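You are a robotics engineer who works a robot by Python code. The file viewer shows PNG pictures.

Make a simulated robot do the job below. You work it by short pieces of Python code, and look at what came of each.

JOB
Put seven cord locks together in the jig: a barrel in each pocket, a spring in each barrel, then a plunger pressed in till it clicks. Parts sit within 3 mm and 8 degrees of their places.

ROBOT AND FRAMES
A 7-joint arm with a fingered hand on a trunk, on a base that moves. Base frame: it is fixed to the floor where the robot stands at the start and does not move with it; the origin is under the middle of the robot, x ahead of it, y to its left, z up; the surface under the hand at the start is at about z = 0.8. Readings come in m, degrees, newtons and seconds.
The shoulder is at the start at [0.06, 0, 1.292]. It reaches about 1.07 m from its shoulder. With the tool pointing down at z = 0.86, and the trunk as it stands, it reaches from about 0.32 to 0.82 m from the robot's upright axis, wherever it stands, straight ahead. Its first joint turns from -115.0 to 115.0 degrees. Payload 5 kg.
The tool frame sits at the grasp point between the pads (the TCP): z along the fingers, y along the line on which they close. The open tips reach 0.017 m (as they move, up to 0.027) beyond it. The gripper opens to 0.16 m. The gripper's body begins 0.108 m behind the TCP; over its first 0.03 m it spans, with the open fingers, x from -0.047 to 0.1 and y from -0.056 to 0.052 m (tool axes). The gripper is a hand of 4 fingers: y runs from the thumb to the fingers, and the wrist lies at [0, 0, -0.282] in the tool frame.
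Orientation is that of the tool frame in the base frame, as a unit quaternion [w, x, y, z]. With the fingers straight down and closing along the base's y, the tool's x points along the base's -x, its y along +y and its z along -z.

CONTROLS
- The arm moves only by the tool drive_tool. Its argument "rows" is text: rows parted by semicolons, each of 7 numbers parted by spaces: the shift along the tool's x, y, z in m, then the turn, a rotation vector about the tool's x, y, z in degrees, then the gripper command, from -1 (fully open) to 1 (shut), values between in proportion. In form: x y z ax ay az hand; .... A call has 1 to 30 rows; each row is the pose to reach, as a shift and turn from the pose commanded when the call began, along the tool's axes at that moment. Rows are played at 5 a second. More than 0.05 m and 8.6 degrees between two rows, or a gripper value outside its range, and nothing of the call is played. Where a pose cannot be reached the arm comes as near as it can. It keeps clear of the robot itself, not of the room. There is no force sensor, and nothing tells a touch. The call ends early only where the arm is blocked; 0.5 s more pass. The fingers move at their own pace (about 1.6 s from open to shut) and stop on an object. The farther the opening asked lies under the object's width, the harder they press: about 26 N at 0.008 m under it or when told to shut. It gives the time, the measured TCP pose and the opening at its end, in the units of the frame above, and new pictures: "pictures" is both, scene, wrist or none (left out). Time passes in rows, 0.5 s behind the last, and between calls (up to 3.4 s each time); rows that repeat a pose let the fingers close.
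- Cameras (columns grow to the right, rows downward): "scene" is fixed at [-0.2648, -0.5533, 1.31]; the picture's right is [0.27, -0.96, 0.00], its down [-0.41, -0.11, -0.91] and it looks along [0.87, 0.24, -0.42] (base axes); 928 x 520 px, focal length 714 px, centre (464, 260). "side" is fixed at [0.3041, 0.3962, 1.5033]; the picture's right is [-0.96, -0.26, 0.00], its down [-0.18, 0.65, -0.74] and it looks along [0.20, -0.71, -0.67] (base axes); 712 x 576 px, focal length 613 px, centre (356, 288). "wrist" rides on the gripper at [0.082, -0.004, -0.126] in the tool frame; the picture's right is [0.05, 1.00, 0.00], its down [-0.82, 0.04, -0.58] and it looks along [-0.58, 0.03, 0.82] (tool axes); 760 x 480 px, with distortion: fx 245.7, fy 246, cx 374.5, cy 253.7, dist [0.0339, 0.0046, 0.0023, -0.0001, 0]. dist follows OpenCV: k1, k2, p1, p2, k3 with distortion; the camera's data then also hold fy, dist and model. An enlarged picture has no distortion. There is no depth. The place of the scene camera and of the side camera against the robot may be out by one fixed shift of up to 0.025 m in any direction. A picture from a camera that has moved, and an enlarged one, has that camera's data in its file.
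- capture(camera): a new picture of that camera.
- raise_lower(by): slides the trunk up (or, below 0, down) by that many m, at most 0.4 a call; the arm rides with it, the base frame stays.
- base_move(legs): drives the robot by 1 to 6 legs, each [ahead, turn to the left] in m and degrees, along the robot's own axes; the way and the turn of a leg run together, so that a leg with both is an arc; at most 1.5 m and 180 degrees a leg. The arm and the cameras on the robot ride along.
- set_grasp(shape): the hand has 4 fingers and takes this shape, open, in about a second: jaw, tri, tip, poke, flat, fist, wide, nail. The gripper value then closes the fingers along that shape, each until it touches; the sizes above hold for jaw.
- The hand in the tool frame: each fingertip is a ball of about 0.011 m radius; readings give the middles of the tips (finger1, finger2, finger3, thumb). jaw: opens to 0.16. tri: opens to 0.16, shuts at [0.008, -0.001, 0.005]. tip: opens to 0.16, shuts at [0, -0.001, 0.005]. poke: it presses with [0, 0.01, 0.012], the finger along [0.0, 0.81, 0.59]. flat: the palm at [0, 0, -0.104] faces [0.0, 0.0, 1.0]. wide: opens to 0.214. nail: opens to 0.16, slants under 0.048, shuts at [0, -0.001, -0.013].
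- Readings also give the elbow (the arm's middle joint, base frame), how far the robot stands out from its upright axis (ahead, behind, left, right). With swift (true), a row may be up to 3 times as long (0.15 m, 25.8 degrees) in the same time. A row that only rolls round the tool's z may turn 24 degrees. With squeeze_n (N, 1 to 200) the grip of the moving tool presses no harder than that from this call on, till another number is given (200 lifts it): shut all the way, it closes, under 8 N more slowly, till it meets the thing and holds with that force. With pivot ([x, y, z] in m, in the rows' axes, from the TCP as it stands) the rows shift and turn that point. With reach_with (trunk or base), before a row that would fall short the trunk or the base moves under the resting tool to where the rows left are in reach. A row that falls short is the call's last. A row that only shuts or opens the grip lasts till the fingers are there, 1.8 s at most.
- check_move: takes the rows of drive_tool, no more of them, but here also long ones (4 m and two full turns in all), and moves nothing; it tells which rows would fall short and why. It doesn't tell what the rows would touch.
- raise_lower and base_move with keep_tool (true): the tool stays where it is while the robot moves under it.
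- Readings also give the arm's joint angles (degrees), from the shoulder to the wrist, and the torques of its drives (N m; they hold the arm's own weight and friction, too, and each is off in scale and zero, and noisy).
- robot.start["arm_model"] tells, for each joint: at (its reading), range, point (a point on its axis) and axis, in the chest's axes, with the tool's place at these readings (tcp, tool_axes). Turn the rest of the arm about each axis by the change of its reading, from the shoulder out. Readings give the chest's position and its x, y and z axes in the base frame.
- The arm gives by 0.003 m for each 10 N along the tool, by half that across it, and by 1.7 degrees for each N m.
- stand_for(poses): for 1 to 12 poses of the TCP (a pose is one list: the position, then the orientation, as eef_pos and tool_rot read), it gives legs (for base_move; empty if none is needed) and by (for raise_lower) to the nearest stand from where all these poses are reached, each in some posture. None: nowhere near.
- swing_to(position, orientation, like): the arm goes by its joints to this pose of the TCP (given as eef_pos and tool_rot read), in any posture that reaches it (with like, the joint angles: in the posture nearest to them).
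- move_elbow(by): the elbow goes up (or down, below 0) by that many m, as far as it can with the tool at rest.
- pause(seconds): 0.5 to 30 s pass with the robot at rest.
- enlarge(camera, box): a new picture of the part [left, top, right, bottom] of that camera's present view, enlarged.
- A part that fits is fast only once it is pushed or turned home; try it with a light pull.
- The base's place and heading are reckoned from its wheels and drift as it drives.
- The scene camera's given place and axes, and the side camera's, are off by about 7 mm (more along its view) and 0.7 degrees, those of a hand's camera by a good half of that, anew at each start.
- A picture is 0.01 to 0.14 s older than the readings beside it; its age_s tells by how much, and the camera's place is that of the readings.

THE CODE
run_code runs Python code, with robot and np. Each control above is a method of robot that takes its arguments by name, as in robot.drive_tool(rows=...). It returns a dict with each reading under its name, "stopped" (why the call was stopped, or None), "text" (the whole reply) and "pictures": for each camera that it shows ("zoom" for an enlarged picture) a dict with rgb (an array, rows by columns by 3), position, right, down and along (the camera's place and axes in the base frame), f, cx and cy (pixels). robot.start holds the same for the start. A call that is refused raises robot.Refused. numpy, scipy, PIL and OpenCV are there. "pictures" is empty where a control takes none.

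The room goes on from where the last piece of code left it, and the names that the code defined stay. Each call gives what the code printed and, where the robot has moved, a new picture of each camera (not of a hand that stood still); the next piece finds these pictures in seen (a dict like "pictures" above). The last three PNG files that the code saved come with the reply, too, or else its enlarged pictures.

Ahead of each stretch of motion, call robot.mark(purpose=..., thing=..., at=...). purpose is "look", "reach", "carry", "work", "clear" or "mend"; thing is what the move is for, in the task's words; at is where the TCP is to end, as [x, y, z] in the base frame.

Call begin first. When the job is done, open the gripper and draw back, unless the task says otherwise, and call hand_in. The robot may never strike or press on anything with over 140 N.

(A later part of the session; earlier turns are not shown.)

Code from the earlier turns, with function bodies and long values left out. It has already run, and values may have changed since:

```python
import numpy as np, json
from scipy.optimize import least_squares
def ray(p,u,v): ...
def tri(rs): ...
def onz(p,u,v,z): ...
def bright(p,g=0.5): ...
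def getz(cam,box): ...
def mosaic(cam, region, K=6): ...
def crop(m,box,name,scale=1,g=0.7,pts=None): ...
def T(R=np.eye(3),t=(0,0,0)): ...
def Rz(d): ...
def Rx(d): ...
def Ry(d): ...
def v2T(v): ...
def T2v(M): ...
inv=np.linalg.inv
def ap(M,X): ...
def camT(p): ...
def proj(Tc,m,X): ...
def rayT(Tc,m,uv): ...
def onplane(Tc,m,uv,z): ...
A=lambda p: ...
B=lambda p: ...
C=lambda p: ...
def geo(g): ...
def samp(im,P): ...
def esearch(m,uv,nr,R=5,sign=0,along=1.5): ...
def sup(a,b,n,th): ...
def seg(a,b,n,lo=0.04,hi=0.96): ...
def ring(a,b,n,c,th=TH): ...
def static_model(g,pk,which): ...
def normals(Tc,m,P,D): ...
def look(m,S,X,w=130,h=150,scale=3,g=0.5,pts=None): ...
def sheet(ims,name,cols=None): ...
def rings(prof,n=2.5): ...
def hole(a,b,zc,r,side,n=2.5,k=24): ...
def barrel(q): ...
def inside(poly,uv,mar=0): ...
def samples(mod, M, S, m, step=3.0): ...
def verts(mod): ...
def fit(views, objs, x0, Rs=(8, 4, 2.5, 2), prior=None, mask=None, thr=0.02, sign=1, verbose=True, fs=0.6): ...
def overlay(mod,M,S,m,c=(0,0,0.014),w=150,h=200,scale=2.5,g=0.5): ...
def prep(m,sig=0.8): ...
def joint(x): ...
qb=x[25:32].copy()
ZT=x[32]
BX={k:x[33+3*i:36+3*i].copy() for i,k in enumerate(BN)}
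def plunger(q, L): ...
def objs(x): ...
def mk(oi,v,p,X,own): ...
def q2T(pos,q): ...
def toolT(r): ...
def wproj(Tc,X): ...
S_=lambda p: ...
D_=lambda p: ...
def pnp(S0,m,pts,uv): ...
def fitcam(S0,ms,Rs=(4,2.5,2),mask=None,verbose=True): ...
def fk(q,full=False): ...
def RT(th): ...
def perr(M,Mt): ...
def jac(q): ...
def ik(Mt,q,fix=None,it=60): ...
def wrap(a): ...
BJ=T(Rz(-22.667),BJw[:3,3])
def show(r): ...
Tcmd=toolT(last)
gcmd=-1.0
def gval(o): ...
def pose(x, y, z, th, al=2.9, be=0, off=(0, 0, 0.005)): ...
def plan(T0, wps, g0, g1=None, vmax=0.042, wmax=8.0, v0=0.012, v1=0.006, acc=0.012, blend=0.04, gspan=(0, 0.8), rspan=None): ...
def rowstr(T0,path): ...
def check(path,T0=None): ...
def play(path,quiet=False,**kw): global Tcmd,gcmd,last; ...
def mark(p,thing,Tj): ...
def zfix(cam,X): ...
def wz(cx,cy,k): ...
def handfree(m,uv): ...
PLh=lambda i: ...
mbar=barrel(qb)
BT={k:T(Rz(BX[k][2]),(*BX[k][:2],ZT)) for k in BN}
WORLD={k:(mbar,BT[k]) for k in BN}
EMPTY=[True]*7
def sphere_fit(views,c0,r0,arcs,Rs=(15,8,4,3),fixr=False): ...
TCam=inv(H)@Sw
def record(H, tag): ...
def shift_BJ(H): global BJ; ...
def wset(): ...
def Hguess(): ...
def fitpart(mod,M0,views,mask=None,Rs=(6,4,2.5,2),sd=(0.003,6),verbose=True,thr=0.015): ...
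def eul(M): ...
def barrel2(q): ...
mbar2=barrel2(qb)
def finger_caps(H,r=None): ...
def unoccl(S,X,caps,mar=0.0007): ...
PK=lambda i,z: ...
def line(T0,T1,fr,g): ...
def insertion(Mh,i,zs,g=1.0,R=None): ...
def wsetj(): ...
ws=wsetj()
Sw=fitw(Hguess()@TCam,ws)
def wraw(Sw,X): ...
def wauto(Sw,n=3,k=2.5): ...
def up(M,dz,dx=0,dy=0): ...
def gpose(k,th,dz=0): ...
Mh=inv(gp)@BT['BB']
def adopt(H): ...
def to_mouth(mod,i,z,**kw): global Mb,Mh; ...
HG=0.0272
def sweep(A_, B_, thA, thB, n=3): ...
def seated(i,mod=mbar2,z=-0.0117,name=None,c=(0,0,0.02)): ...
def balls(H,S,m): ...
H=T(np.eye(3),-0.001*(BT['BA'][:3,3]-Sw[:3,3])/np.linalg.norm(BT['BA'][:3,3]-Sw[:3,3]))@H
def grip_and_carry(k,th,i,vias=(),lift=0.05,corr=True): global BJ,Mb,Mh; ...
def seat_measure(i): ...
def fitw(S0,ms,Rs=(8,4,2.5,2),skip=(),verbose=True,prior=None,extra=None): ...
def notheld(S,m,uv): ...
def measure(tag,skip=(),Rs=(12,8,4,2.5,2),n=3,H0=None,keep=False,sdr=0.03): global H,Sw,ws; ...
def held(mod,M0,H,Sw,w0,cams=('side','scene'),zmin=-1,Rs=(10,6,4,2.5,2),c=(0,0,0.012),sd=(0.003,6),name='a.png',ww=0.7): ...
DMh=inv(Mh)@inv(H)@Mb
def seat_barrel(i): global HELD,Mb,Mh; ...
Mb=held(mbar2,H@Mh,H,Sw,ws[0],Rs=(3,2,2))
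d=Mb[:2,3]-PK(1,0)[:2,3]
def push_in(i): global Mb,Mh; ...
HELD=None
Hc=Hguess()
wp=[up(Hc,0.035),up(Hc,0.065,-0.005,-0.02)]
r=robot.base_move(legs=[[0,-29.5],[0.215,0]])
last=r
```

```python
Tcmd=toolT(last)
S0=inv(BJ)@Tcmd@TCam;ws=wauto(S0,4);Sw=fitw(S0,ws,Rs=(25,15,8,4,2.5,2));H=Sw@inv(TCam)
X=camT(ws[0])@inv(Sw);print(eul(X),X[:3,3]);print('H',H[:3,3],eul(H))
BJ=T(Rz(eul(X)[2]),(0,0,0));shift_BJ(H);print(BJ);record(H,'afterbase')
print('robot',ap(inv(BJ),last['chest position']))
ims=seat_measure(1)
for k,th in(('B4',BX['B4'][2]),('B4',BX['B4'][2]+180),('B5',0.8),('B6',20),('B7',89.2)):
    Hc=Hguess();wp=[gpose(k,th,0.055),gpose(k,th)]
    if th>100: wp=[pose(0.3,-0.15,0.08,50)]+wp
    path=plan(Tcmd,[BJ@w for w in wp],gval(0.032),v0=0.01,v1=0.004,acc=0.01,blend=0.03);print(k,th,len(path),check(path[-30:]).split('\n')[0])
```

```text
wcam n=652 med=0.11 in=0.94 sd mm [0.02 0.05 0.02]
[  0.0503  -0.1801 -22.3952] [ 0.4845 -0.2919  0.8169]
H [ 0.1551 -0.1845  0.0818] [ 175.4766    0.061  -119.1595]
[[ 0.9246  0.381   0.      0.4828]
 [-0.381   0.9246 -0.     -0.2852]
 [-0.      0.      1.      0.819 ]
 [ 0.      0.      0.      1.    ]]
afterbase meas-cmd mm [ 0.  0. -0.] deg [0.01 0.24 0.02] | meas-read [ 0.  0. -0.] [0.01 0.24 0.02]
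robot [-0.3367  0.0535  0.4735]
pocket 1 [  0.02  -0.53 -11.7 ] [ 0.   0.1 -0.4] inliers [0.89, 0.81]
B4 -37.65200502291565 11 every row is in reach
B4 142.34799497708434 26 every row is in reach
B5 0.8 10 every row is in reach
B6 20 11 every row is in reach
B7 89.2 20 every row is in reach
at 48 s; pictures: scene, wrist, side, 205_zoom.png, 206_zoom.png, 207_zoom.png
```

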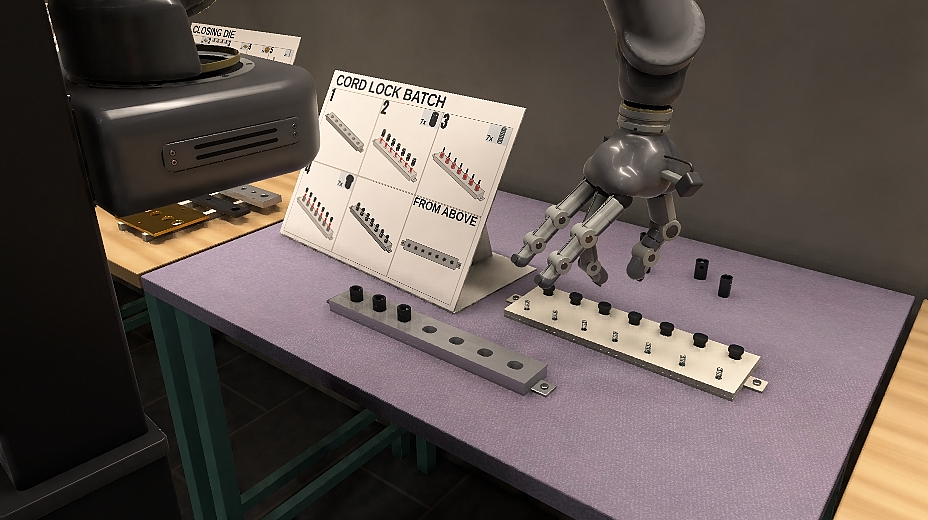

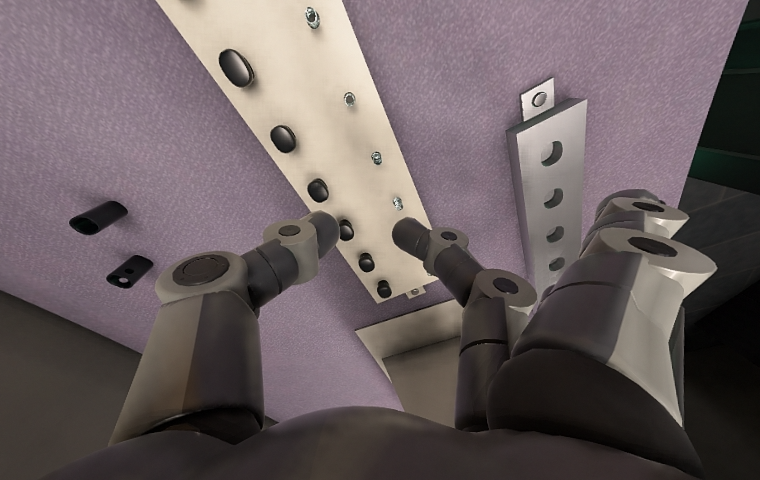

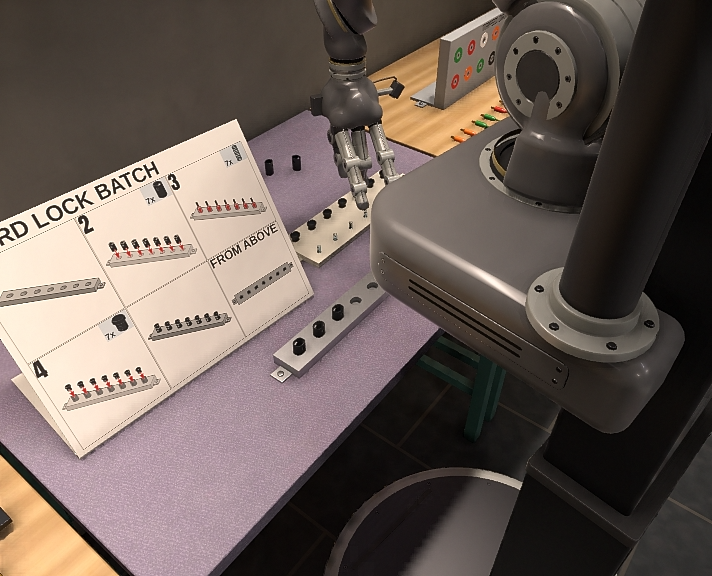

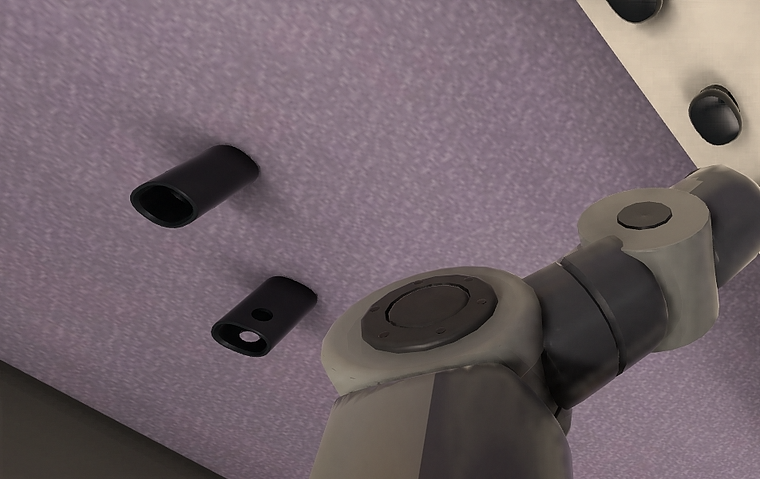

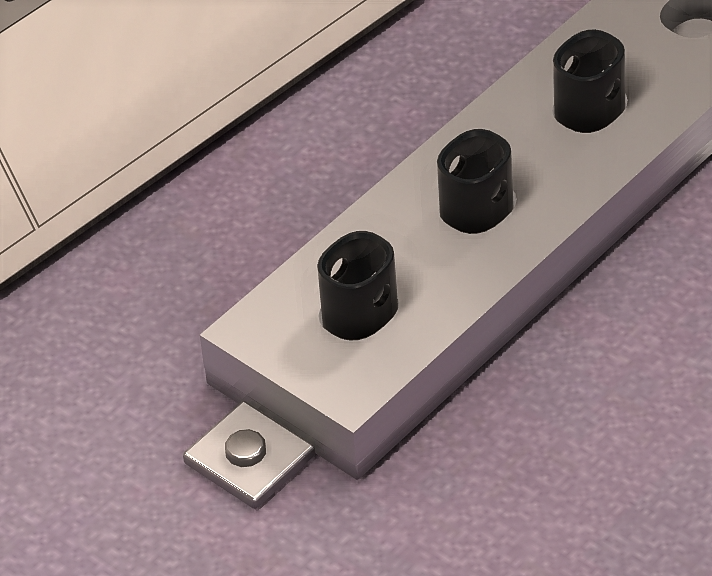

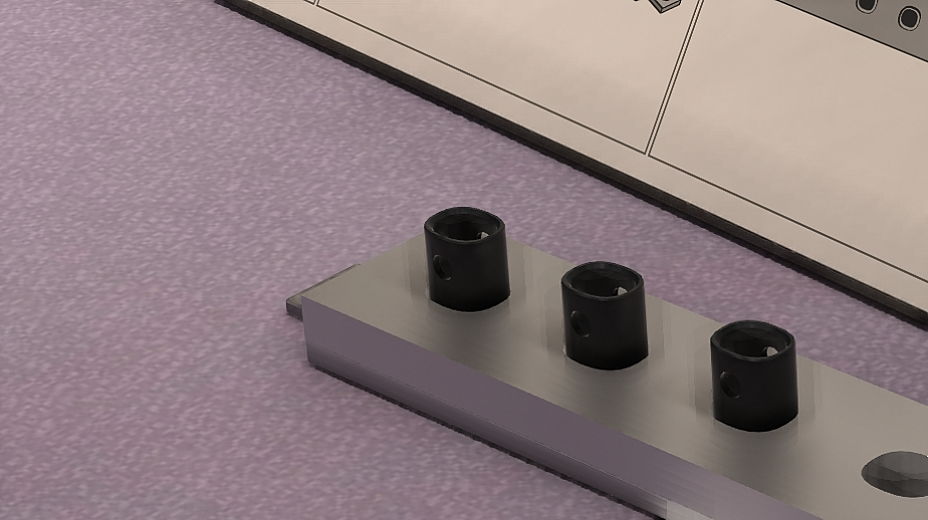

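```python
def chestT(r=None):
    r=r or last;U,_,V=np.linalg.svd(np.array(r['chest axes']).T);return T(U@V,r['chest position'])
def chestJ():
    return inv(BJ)@toolT(last)@inv(fk(last['joint angles']))
CH=chestJ();print(CH[:3,3],eul(CH))
card=np.array([[a*(1-t)+b_*t for t in np.linspace(0,1,15)] for a,b_ in zip(np.linspace([0.075,0.02,-0.018],[0.109,0.436,-0.018],25),np.linspace([0.226,0.003,0.25],[0.26,0.42,0.25],25))]).reshape(-1,3)
def clearance(q):
    M,p,a=fk(q,True);p=ap(CH,np.vstack([p,M[:3,3]]));pts=np.vstack([np.linspace(p[i],p[i+1],12) for i in range(1,7)])
    return np.linalg.norm(pts[:,None]-card[None],axis=2).min(),p[3]
for k,th in(('B4',BX['B4'][2]),('B5',0.8)):
  for j3 in(0,-20,-40,-60,-80):
    q,e=ik(inv(CH)@gpose(k,th),[0,80,j3,45,10,70,160],fix=2);print(k,q.round(0),round(e,5),clearance(q))
MhN=inv(gpose('B5',0))@T(np.eye(3),BT['B5'][:3,3])@DMh
def place(i,z): return PK(i,z)@inv(MhN)
for k,th,i in(('B4',BX['B4'][2],4),):
    seq=[gpose(k,th,0.055),gpose(k,th),gpose(k,th,0.05),pose(0.19,-0.15,0.08,th/2),place(i,0.04),place(i,-0.012),place(i,0.04),gpose('B5',0.8,0.05),gpose('B5',0.8),place(5,0.04),place(5,-0.012),place(5,0.04),gpose('B6',20),place(6,0.04),place(6,-0.012),gpose('B7',89),place(7,0.04),place(7,-0.012)]
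    print(check([(BJ@w,0) for w in seq]))
```

```text
[-0.3362  0.0549  0.4722] [-0.1289 -0.1156 -7.0419]
B4 [  5.  83.   0.  41. -17.  69. 186.] 0.0 (np.float64(0.18018344939480288), array([ 0.1035, -0.0339,  0.4799]))
B4 [ -2.  84. -20.  41.   5.  71. 177.] 0.0 (np.float64(0.17080267215502862), array([ 0.1093, -0.    ,  0.4738]))
B4 [ -8.  88. -40.  41.  26.  77. 169.] 0.0 (np.float64(0.15529675414749308), array([0.1115, 0.0306, 0.456 ]))
B4 [-13.  94. -60.  41.  45.  84. 162.] 0.0 (np.float64(0.1347129274835835), array([0.1097, 0.0537, 0.4281]))
B4 [-16. 101. -80.  41.  62.  94. 157.] 0.0 (np.float64(0.10821852174978107), array([0.1038, 0.0656, 0.3937]))
B5 [  8.  72.   0.  65. -15.  53. 150.] 0.0 (np.float64(0.1871271938314459), array([ 0.0895, -0.0535,  0.5556]))
B5 [ -3.  74. -20.  65.  11.  56. 135.] 0.0 (np.float64(0.1766584267734635), array([0.103 , 0.005 , 0.5453]))
B5 [-13.  79. -40.  65.  33.  64. 122.] 0.0 (np.float64(0.15913860733806168), array([0.1099, 0.0605, 0.5138]))
B5 [-21.  89. -60.  65.  51.  78. 111.] 0.0 (np.float64(0.1318784257610159), array([0.1078, 0.1053, 0.4605]))
B5 [-25. 101. -80.  65.  66.  94. 103.] 0.0 (np.float64(0.09444515915887272), array([0.0952, 0.1276, 0.3912]))
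every row is in reach
fingertips at the last pose, as now bent (base frame): [[0.304, -0.391, 0.862], [0.404, -0.398, 0.833], [0.326, -0.335, 0.862], [0.455, -0.418, 0.831]]
at 48 s; pictures: scene, wrist, side
```

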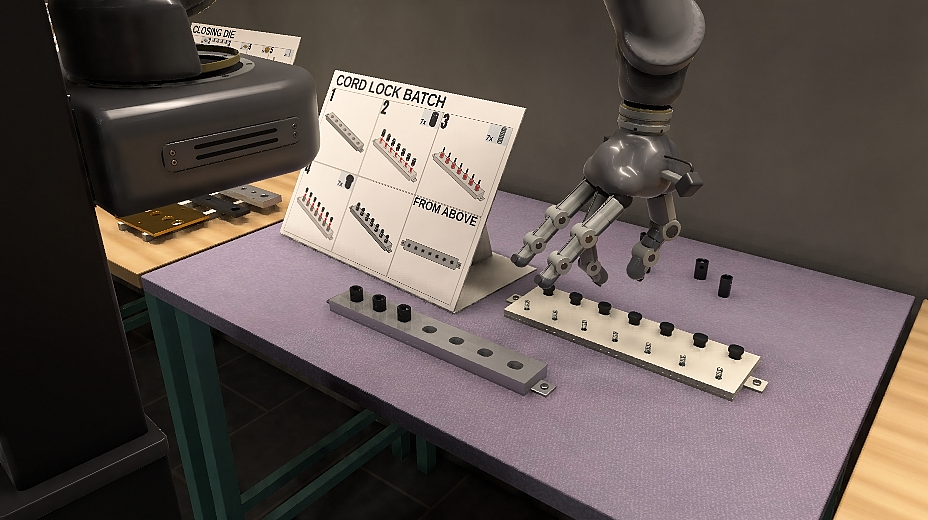

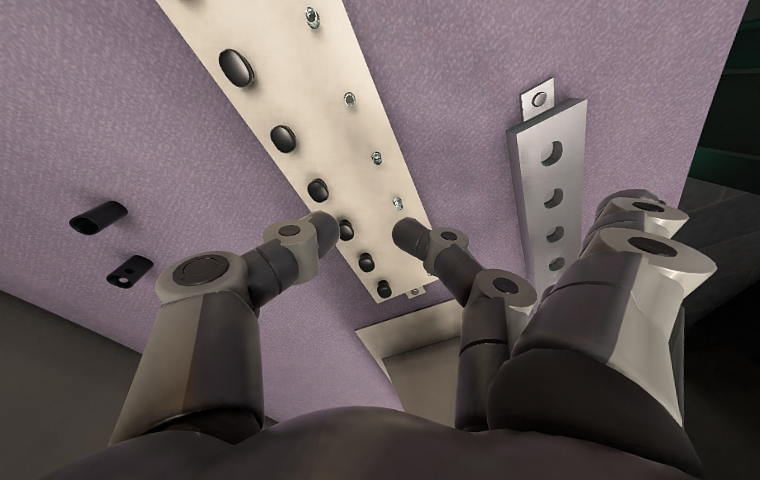

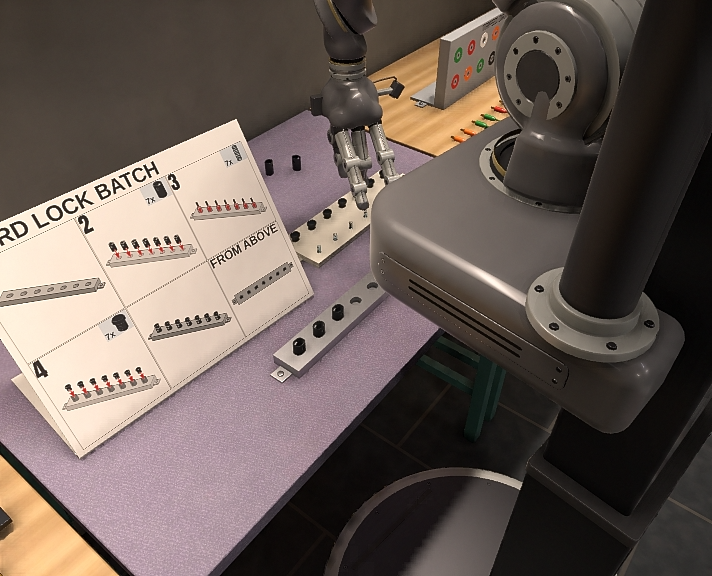

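```python
BJ_jig=BJ.copy()
def at_barrel(k):
    e=measure('g'+k,n=2);print('barrel in hand',(ap(inv(H),[*BX[k][:2],ZT+HG])*1000).round(2))
    S,m=zfix('scene',H[:3,3])
    sheet([look(m,S,H[:3,3]+(0,0,-0.008),400,260,1.8,0.6,pts=balls(H,S,m)),crop(ws[0],(0,0,760,480),None,1,0.6,np.vstack([balls(H,Sw,ws[0]),samples(mbar2,BT[k],Sw,ws[0],6)[3]]))],'a.png',2)
th=BX['B4'][2]
wp=[gpose('B4',th,0.055),gpose('B4',th)]
path=plan(Tcmd,[BJ@w for w in wp],gval(0.032),v0=0.01,v1=0.004,acc=0.009,blend=0.028)
r=play(path);print(r['fingertips'],r['elbow'])
at_barrel('B4')
```

```text
t=51.2 rows=12 err mm [-0.8  0.8 -2.8] deg [0.27 0.13 0.09] open 0.0306 q [-5.9, 86.7, -32.8, 40.1, 18.6, 74.5, 171.7] chest [0.1914, -0.107, 1.293]
[[0.0301, 0.125, -0.0142], [-0.0002, 0.0268, 0.0072], [-0.0297, 0.1248, -0.0158], [0.0003, -0.0274, 0.0039]] [0.593, -0.3097, 1.2812]
wcam n=91 med=0.44 in=0.63 sd mm [0.05 0.05 0.04]
gB4 meas-cmd mm [-0.87  0.1   0.55] deg [ 0.13  0.18 -0.1 ] | meas-read [-0.08 -0.67  3.37] [-0.15  0.05 -0.19]
barrel in hand [-0.46 -2.29  5.01]
at 51 s; pictures: scene, wrist, side, a.png
```

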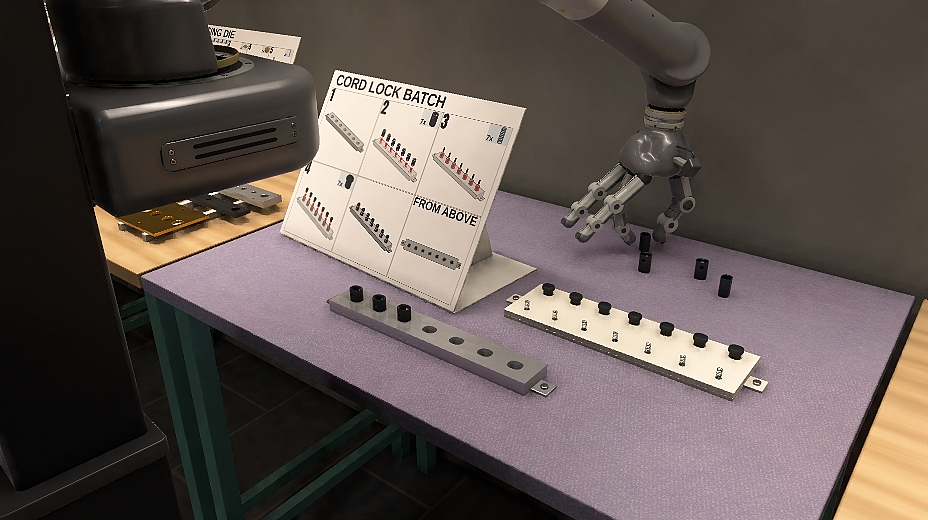

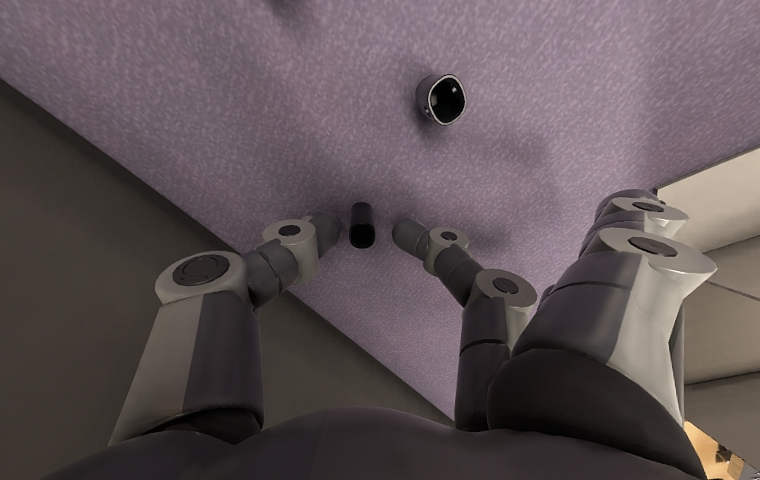

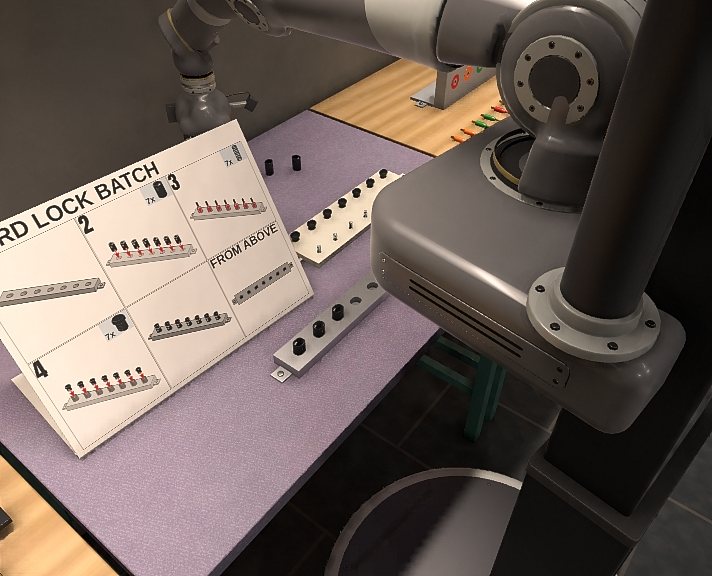

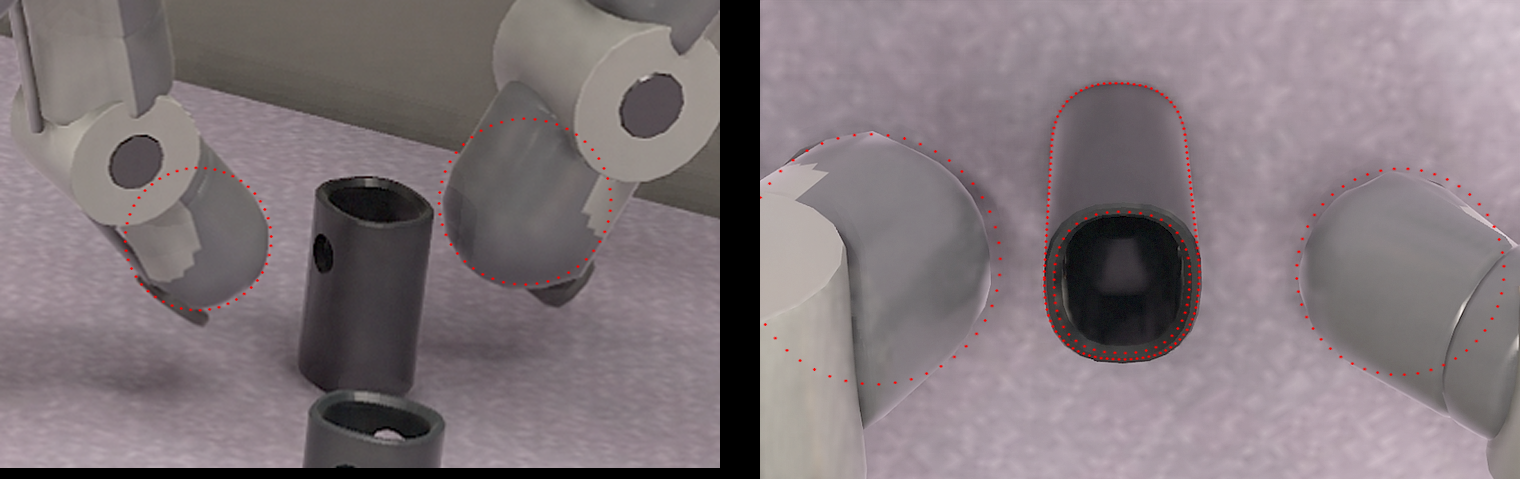

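```python
TILT=T(np.eye(3),(0,0,HG))@T(Ry(-1.2),(0,0,0.0007))@T(np.eye(3),(0,0,-HG))
def grip_and_carry(k,th,i,vias=(),lift=0.05,cams=('side','scene'),bl=0.08):
    global Mh,Mb,BJ,HELD
    shift_BJ(H);gp=gpose(k,th)
    r=play([(BJ@gp,gval(0.028)),(BJ@gp,1.0),(BJ@gp,1.0)],squeeze_n=12,quiet=True);print(r['opening'],r['fingertips'])
    assert r['opening']>0.008
    del WORLD[k]
    Mh=inv(gp)@T(Rz(th),BT[k][:3,3])@TILT;HELD=(mbar,Mh)
    tgt=PK(i,0.004)@inv(Mh)
    wp=[BJ@up(gp,lift)];BJ=BJ_jig.copy()
    wp+=[BJ@v for v in vias]+[BJ@up(tgt,0.034),BJ@tgt]
    path=plan(Tcmd,wp,1.0,v0=0.006,v1=0.004,acc=0.009,blend=[0.022]+[bl]*len(vias)+[0.02]);ck=check(path[:30]);print(len(path),ck[:30]);assert ck.startswith('every'),ck
    mark('carry','barrel',PK(i,-0.012)@inv(Mh));r=play(path);print(r['fingertips'])
    measure('hovp%d'%i);Mb=held(mbar2,H@Mh,H,Sw,ws[0],cams=cams,Rs=(8,5,3,2,2))
grip_and_carry('B4',th,4,vias=[pose(0.33,-0.15,0.065,-20),pose(0.07,-0.125,0.06,0)])
```

```text
0.0132 [[0.0302, 0.1075, -0.0023], [-0.0005, 0.0165, 0.0059], [-0.0301, 0.1073, -0.0018], [-0.0004, -0.0181, 0.0045]]
18 every row is in reach
fingerti
t=57.0 rows=18 err mm [-0.8  2.   2. ] deg [0.08 0.13 0.12] open 0.013 q [4.8, 46.3, 2.6, 140.6, 44.7, -4.1, 127.6] chest [0.191, -0.1066, 1.2918]
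[[0.0302, 0.0956, 0.0054], [-0.0005, 0.0165, 0.0059], [-0.0295, 0.0949, 0.0053], [-0.0004, -0.0181, 0.0045]]
wcam n=416 med=0.13 in=0.92 sd mm [0.04 0.03 0.02]
hovp4 meas-cmd mm [-0.62  0.84  2.08] deg [ 0.05  0.2  -0.01] | meas-read [ 0.2  -1.13  0.12] [-0.03  0.07 -0.13]
fit [(0, 0, 155, 0.41, 0.77), (1, 1, 72, 0.31, 0.86), (1, 2, 101, 0.19, 0.85)]
part mm [-2.22  0.59  7.65] deg [-0.   -0.58  2.44] wrist disagrees [-0.27  1.05 -2.43]
at 57 s; pictures: scene, wrist, side, a.png
```

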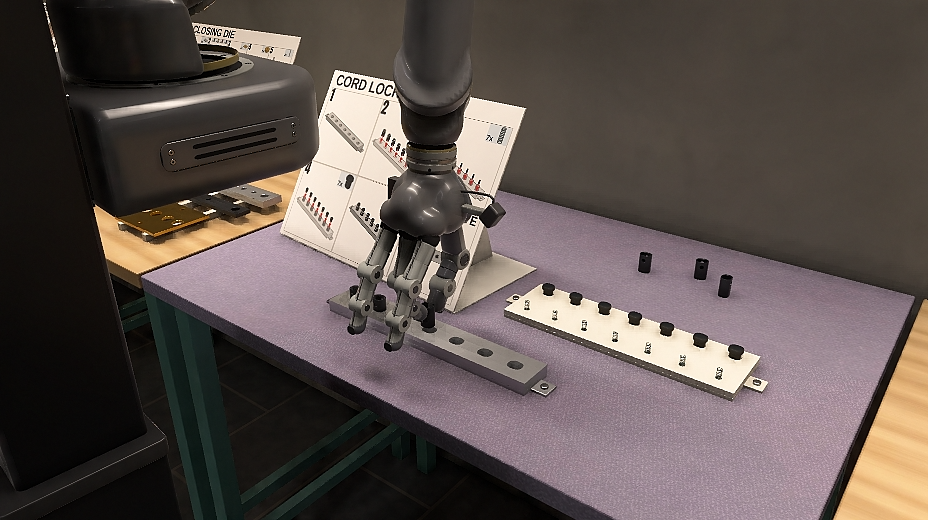

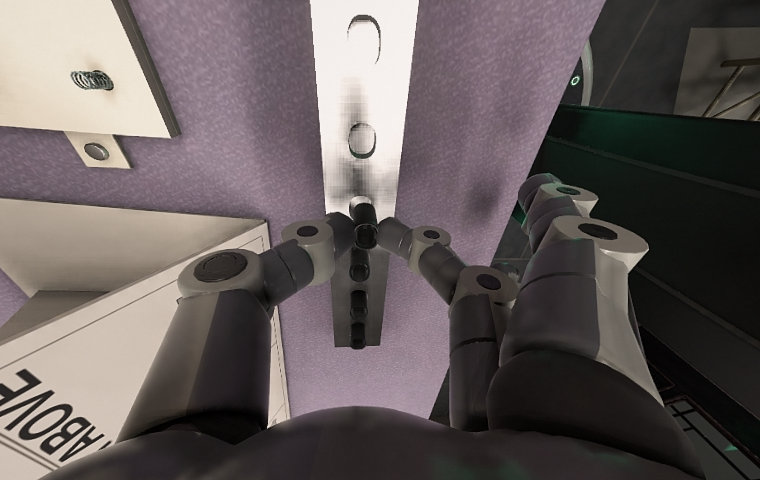

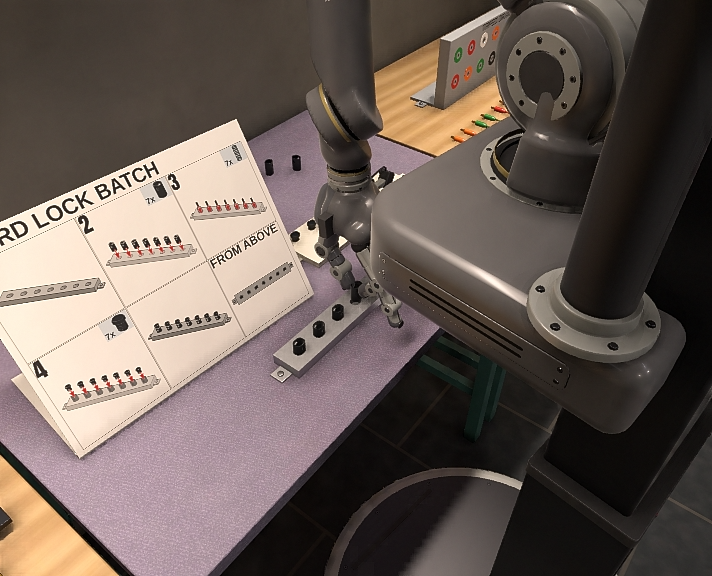

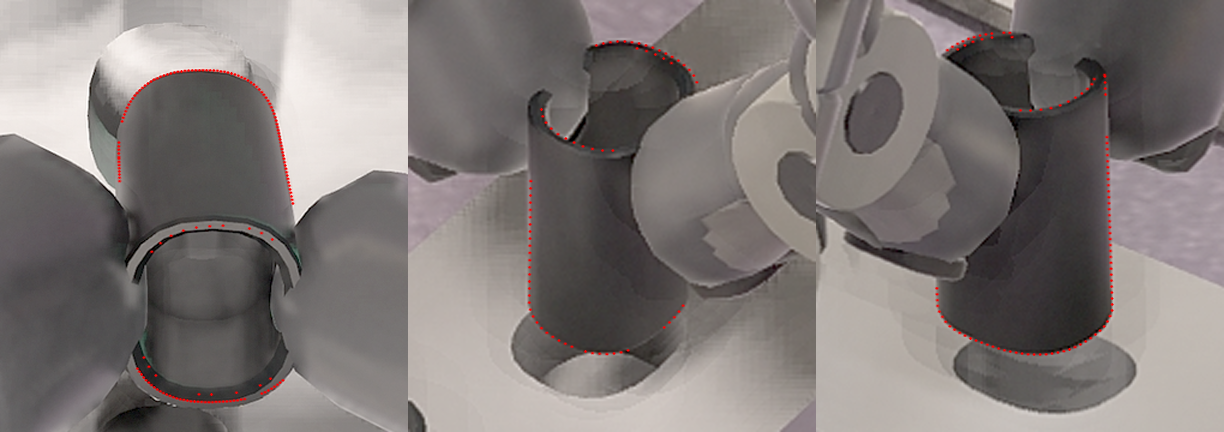

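```python
def fit(views,objs,x0,Rs=(8,4,2.5,2),prior=None,mask=None,thr=0.02,sign=1,verbose=True,fs=0.6):
    x=np.array(x0,float)
    for R in Rs:
        obs=[]
        for oi,(mod,M,vi) in enumerate(objs(x)):
            for v in vi:
                S,m=views[v];i,j,t,p,nr,own=samples(mod,M,S,m,m.get('step',3.0));ok=np.ones(len(p),bool)
                if mask is not None:
                    V=ap(M,verts(mod));ok=mask(oi,v,p,V[i]*(1-t)+V[j]*t,own)
                Rr=R*m.get('rs',1)
                off,st=esearch(m,p,nr,Rr,sign)
                if (own<0).any():
                    L=own<0
                    if mod.get('loopsign'):
                        c=p[L].mean(0);sg=np.sign(((p[L]-c)*nr[L]).sum(1))*mod['loopsign'];o2,s2=esearch(m,p[L],nr[L],Rr,sg)
                    else: o2,s2=esearch(m,p[L],nr[L],Rr,0)
                    off[L]=o2;st[L]=s2*1.5
                ok&=st>thr
                obs.append((oi,v,i[ok],j[ok],t[ok],(p+nr*off[:,None])[ok],nr[ok]))
        f_=max(fs,R/4)
        def res(y,split=False):
            O=objs(y);Vs=[verts(mod) for mod,M,_ in O];r=[]
            for oi,v,i,j,t,q,nr in obs:
                S,m=views[v];V=Vs[oi];r.append(((proj(S,m,ap(O[oi][1],V[i]*(1-t)+V[j]*t))-q)*nr).sum(1)*m.get('w',1))
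            if split: return r
            r=np.concatenate(r);r=np.sign(r)*f_*np.sqrt(np.log1p((r/f_)**2))
            return np.concatenate([r]+([prior(y)] if prior else []))
        s=least_squares(res,x,x_scale='jac',max_nfev=30);x=s.x
    r=res(x,True)
    if verbose: print('fit',[(o[1],len(e),round(float(np.median(abs(e))),2) if len(e) else None,round(float((abs(e)<1).mean()),2) if len(e) else None) for o,e in zip(obs,r)])
    fit.obs=obs;fit.s=s;fit.r=r
    return x
mbarW=dict(hulls=mbar['hulls'],loops=[(sup(0.0069,0.0084,2.5,np.linspace(0,2*np.pi,96,endpoint=False))+(0,0,qb[2]),np.array([0,0,1.]))],loopsign=1)
mbar2['wrist']=mbarW;mbar2['wmask']=lambda Xl,own:(own<0)|(Xl[:,2]<0.026)
def held(mod,M0,H,Sw,w0,cams=('side','scene'),zmin=-1,Rs=(8,5,3,2,2),c=(0,0,0.012),sd=(0.003,6),name='a.png',ww=0.7,sdw=0.0002):
    w0['rs']=1.5;w0['w']=ww;views=[(Sw,w0)]+[zfix(cm,ap(M0,np.array(c))) for cm in cams];caps=finger_caps(H);modw=mod.get('wrist',mod)
    def mk(oi,v,p,X,own):
        ok=unoccl(views[v][0],X,caps)&(X[:,2]>zmin)
        if v==0 and 'wmask' in mod: ok&=mod['wmask'](ap(inv(M0),X),own)
        return ok
    pr=lambda y:np.r_[y[:3]/sd[0]*0.5,y[3:6]/np.radians(sd[1])*0.5,y[6:]/sdw]
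    ob=lambda x:[(modw,T(np.eye(3),x[6:9])@M0@v2T(x[:6]),[0]),(mod,M0@v2T(x[:6]),range(1,len(views)))]
    x=fit(views,ob,np.zeros(9),Rs=Rs,prior=pr,mask=mk,thr=0.015);M=M0@v2T(x[:6]);ims=[]
    for v,(S,m) in enumerate(views):
        o=[o for o in fit.obs if o[1]==v][0];md,Mv,_=ob(x)[min(v,1)];V=ap(Mv,verts(md));pts=proj(S,m,V[o[2]]*(1-o[4])+V[o[3]]*o[4])
        ims.append(look(m,S,ap(M,np.array(c)),*((340,360,1.2) if v==0 else (170,180,2.4) if m['f']<4000 else (204,216,2)),0.55,pts=pts))
    if name: sheet(ims,name)
    held.views=views;held.ims=ims;held.d=x[6:]
    print('part mm',(M[:3,3]*1000).round(2),'deg',eul(M).round(2),'wrist disagrees',(x[6:]*1000).round(2));return M
Mb=held(mbar2,Mb,H,Sw,ws[0]);Mb_=held(mbar2,Mb,H,Sw,ws[0],cams=('scene',),name=None);Mb_=held(mbar2,Mb,H,Sw,ws[0],cams=(),name=None)
print(inv(Mh)@inv(H)@Mb)
```

```text
fit [(0, 142, 0.24, 0.96), (1, 76, 0.31, 0.67), (2, 108, 0.17, 0.81)]
part mm [-2.32  0.57  7.63] deg [-0.01  0.25 -0.01] wrist disagrees [ 0.05 -0.06  0.25]
fit [(0, 144, 0.21, 0.97), (1, 109, 0.17, 0.8)]
part mm [-2.44  0.46  7.75] deg [ 0.05  0.26 -0.31] wrist disagrees [0.18 0.01 0.24]
fit [(0, 144, 0.14, 0.97)]
part mm [-2.23  0.28  8.43] deg [ 0.18  0.26 -0.27] wrist disagrees [ 0. -0.  0.]
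[[ 1.      0.      0.0009 -0.0016]
 [-0.      1.      0.001  -0.0003]
 [-0.0009 -0.001   1.      0.0016]
 [ 0.      0.      0.      1.    ]]
at 57 s; pictures: a.png
```

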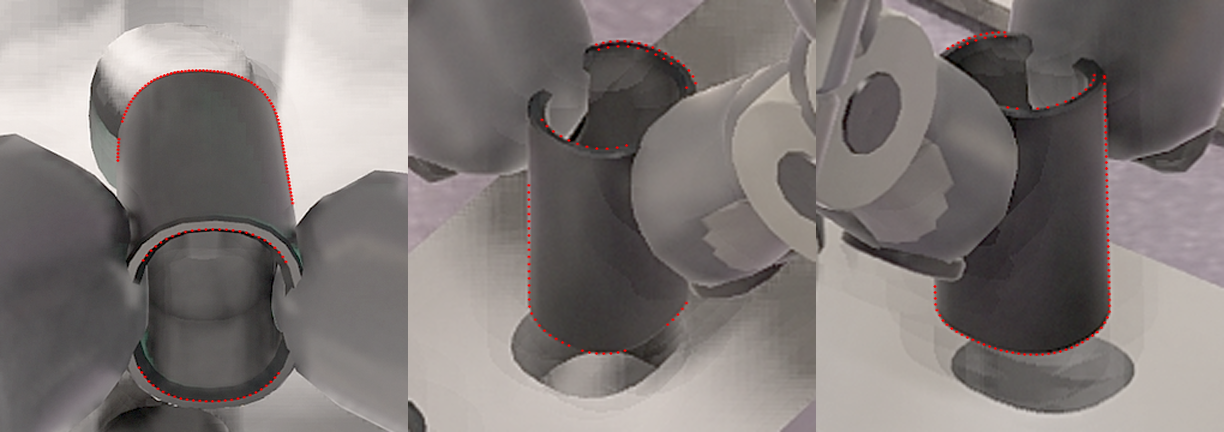

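```python
def goal_cmd(Mt,piv=(0,0,0)):
    # command that takes the held part from Mb to Mt; tiny turns are left out
    Mt=Mt.copy();ea=eul(inv(Mt)@Mb)
    if np.abs(ea[:2]).max()<0.8 and abs(ea[2])<1.5:
        p=ap(Mt,np.array(piv,float));Mt[:3,:3]=Mb[:3,:3];Mt[:3,3]=p-Mb[:3,:3]@np.array(piv,float)
    Hn=Mt@inv(Mb)@H
    return T(BJ[:3,:3]@Hn[:3,:3]@H[:3,:3].T@BJ[:3,:3].T@Tcmd[:3,:3],Tcmd[:3,3]+BJ[:3,:3]@(Hn[:3,3]-H[:3,3]))
def seat_barrel(i,cams):
    global Mh,Mb,HELD,BJ_jig
    for it in range(2):
        d=Mb[:2,3]-PK(i,0)[:2,3];ea=eul(Mb)
        Mh=inv(H)@Mb;HELD=(mbar,Mh);shift_BJ(H)
        if np.abs(d).max()<(0.0005 if it==0 else 0.00075) and np.abs(ea[:2]).max()<1.2 and abs(ea[2])<2.5: break
        if it==1: print('not lined up');return False
        play(line(Tcmd,goal_cmd(PK(i,0.0018)),[0.6,1.0],gcmd));measure('mouth%d'%i,n=2,Rs=(8,4,2.5,2));Mb=held(mbar2,H@Mh,H,Sw,ws[0],Rs=(3,2,2),cams=cams)
    BJ_jig=BJ.copy()
    zs=[z for z in (0.0022,0.0006,-0.0015,-0.005,-0.0095,-0.0118) if z<Mb[2,3]-0.0006]
    play([(goal_cmd(PK(i,z)),gcmd) for z in zs]);EMPTY[i-1]=False
    measure('in%d'%i,n=2,Rs=(8,4,2.5,2));Mb=held(mbar2,H@Mh,H,Sw,ws[0],zmin=0.001,c=(0,0,0.02),name='b.png',Rs=(4,3,2,2),cams=cams);return True
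seat_barrel(4,('side','scene'))
```

```text
t=57.7 rows=2 err mm [-1.4  0.7  1.2] deg [0.14 0.22 0.02] open 0.013 q [5.6, 47.6, 3.2, 139.8, 44.7, -4.9, 127.6] chest [0.1911, -0.1065, 1.2917]
wcam n=268 med=0.17 in=0.90 sd mm [0.04 0.04 0.02]
mouth4 meas-cmd mm [-0.75  0.06 -1.06] deg [ 0.15  0.19 -0.04] | meas-read [ 0.65 -0.6  -2.25] [ 0.02 -0.04 -0.07]
fit [(0, 142, 0.25, 0.99), (1, 73, 0.27, 0.75), (2, 105, 0.14, 0.85)]
part mm [-0.67  0.15  0.75] deg [ 0.08  0.21 -0.3 ] wrist disagrees [-0.01 -0.11  0.25]
t=58.7 rows=4 err mm [-0.5  1.2  3.2] deg [0.14 0.22 0.02] open 0.0131 q [6.9, 49.8, 4.3, 138.7, 44.7, -6.6, 128.0] chest [0.1908, -0.1063, 1.2919]
wcam n=255 med=0.15 in=0.90 sd mm [0.05 0.04 0.02]
in4 meas-cmd mm [ 1.07 -0.33  1.4 ] deg [ 0.1   0.09 -0.06] | meas-read [ 1.58 -1.57 -1.84] [-0.04 -0.14 -0.08]
fit [(0, 53, 0.16, 1.0), (1, 38, 0.15, 0.76), (2, 44, 0.25, 0.75)]
part mm [  0.29  -0.43 -10.27] deg [-0.03  1.38 -0.36] wrist disagrees [-0.08  0.07  0.16]
at 59 s; pictures: scene, wrist, side, a.png, b.png
```

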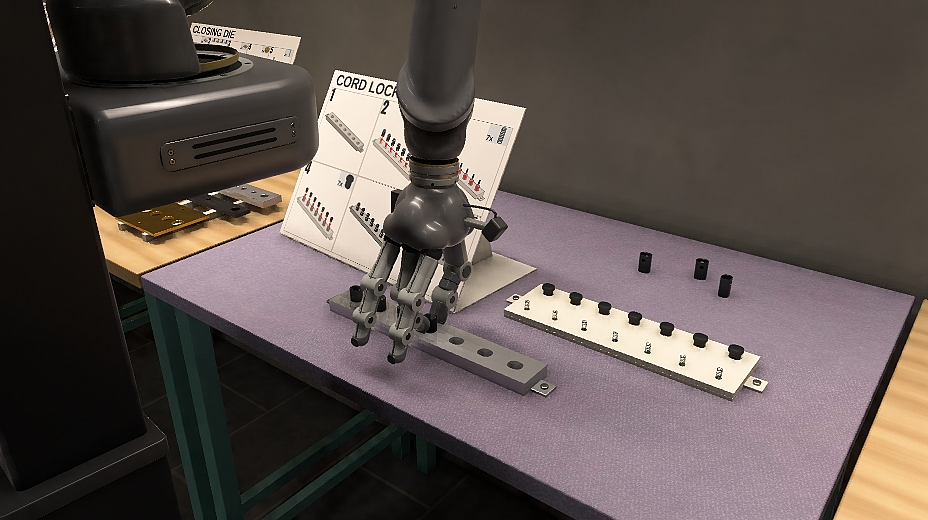

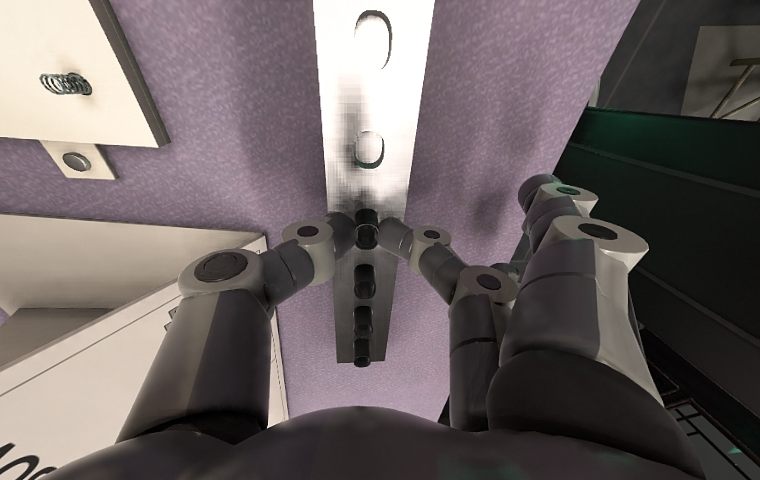

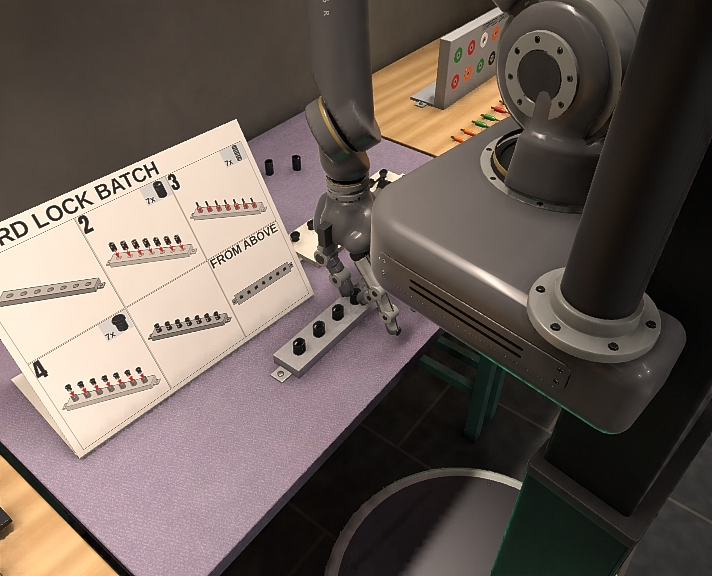

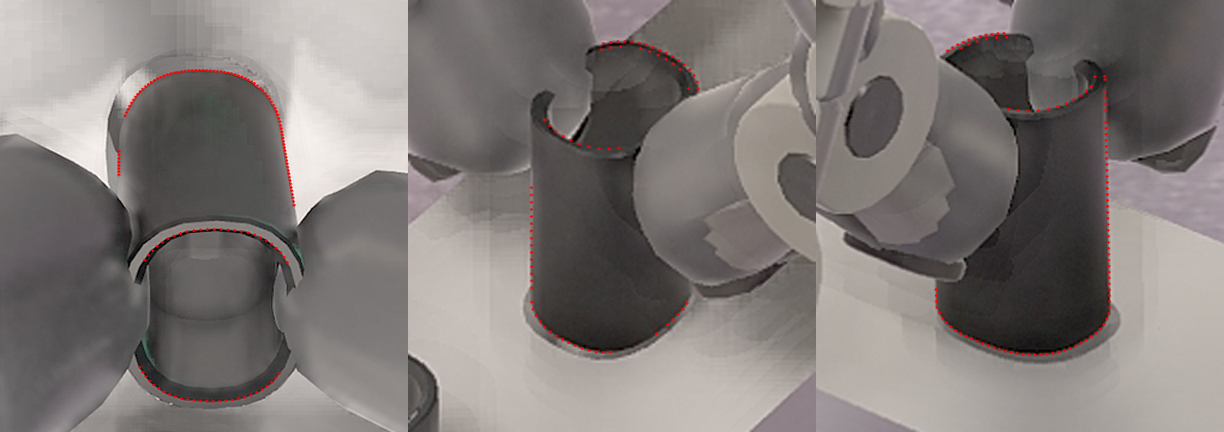

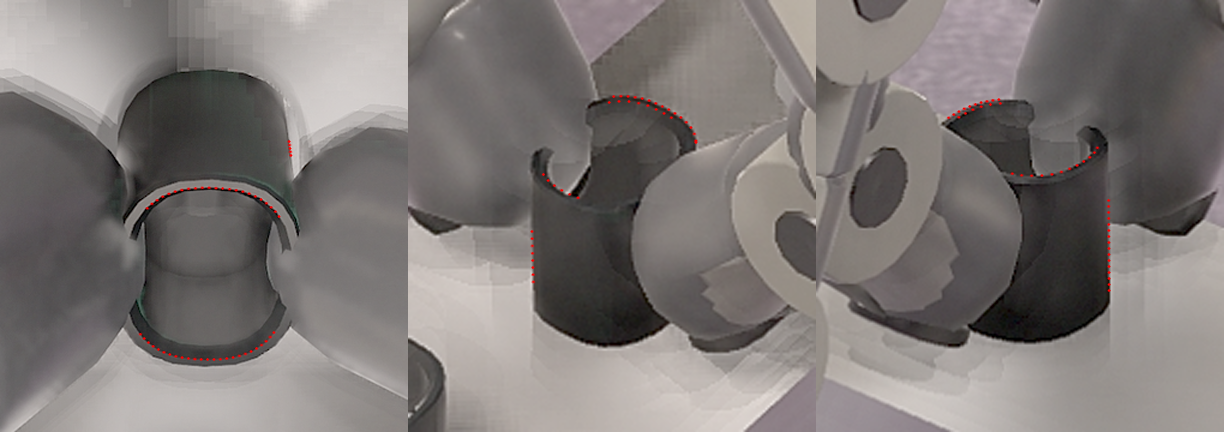

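```python
TILT=TILT@T(np.eye(3),(-0.0008,-0.0004,0.001))
def release_to(k,th,vias,bl=0.08):
    global HELD
    HELD=None;Hc=Hguess()
    wp=[up(Hc,0.04)]+list(vias)+[gpose(k,th,0.05),gpose(k,th)]
    path=plan(Tcmd,[BJ@w for w in wp],gval(0.032),v0=0.008,v1=0.004,acc=0.01,blend=[0.02]+[bl]*len(vias)+[0.025]);ck=check(path[:30]);print(len(path),ck[:22]);assert ck.startswith('every'),ck
    mark('clear','barrel',wp[0]);play([(Tcmd,gval(0.032))],quiet=True)
    mark('reach','barrel',wp[-1]);play(path);at_barrel(k)
th=BX['B5'][2]
release_to('B5',th,[pose(0.06,-0.125,0.06,0)])
ims=seat_measure(4)
```

```text
15 every row is in reach

t=63.7 rows=15 err mm [-2.6  0.1 -1.3] deg [0.16 0.18 0.17] open 0.0327 q [-4.4, 74.8, -23.6, 64.8, 14.7, 57.4, 132.5] chest [0.191, -0.1062, 1.2926]
wcam n=182 med=0.33 in=0.85 sd mm [0.03 0.04 0.02]
gB5 meas-cmd mm [-0.38 -0.71 -1.72] deg [-0.03  0.2   0.27] | meas-read [ 2.23 -0.86 -0.42] [-0.19  0.01  0.1 ]
barrel in hand [-0.7  -1.81  2.76]
pocket 4 [  0.33  -0.35 -11.69] [ 0.2 -0.   0.5] inliers [0.76, 0.87]
at 64 s; pictures: scene, wrist, side, a.png
```

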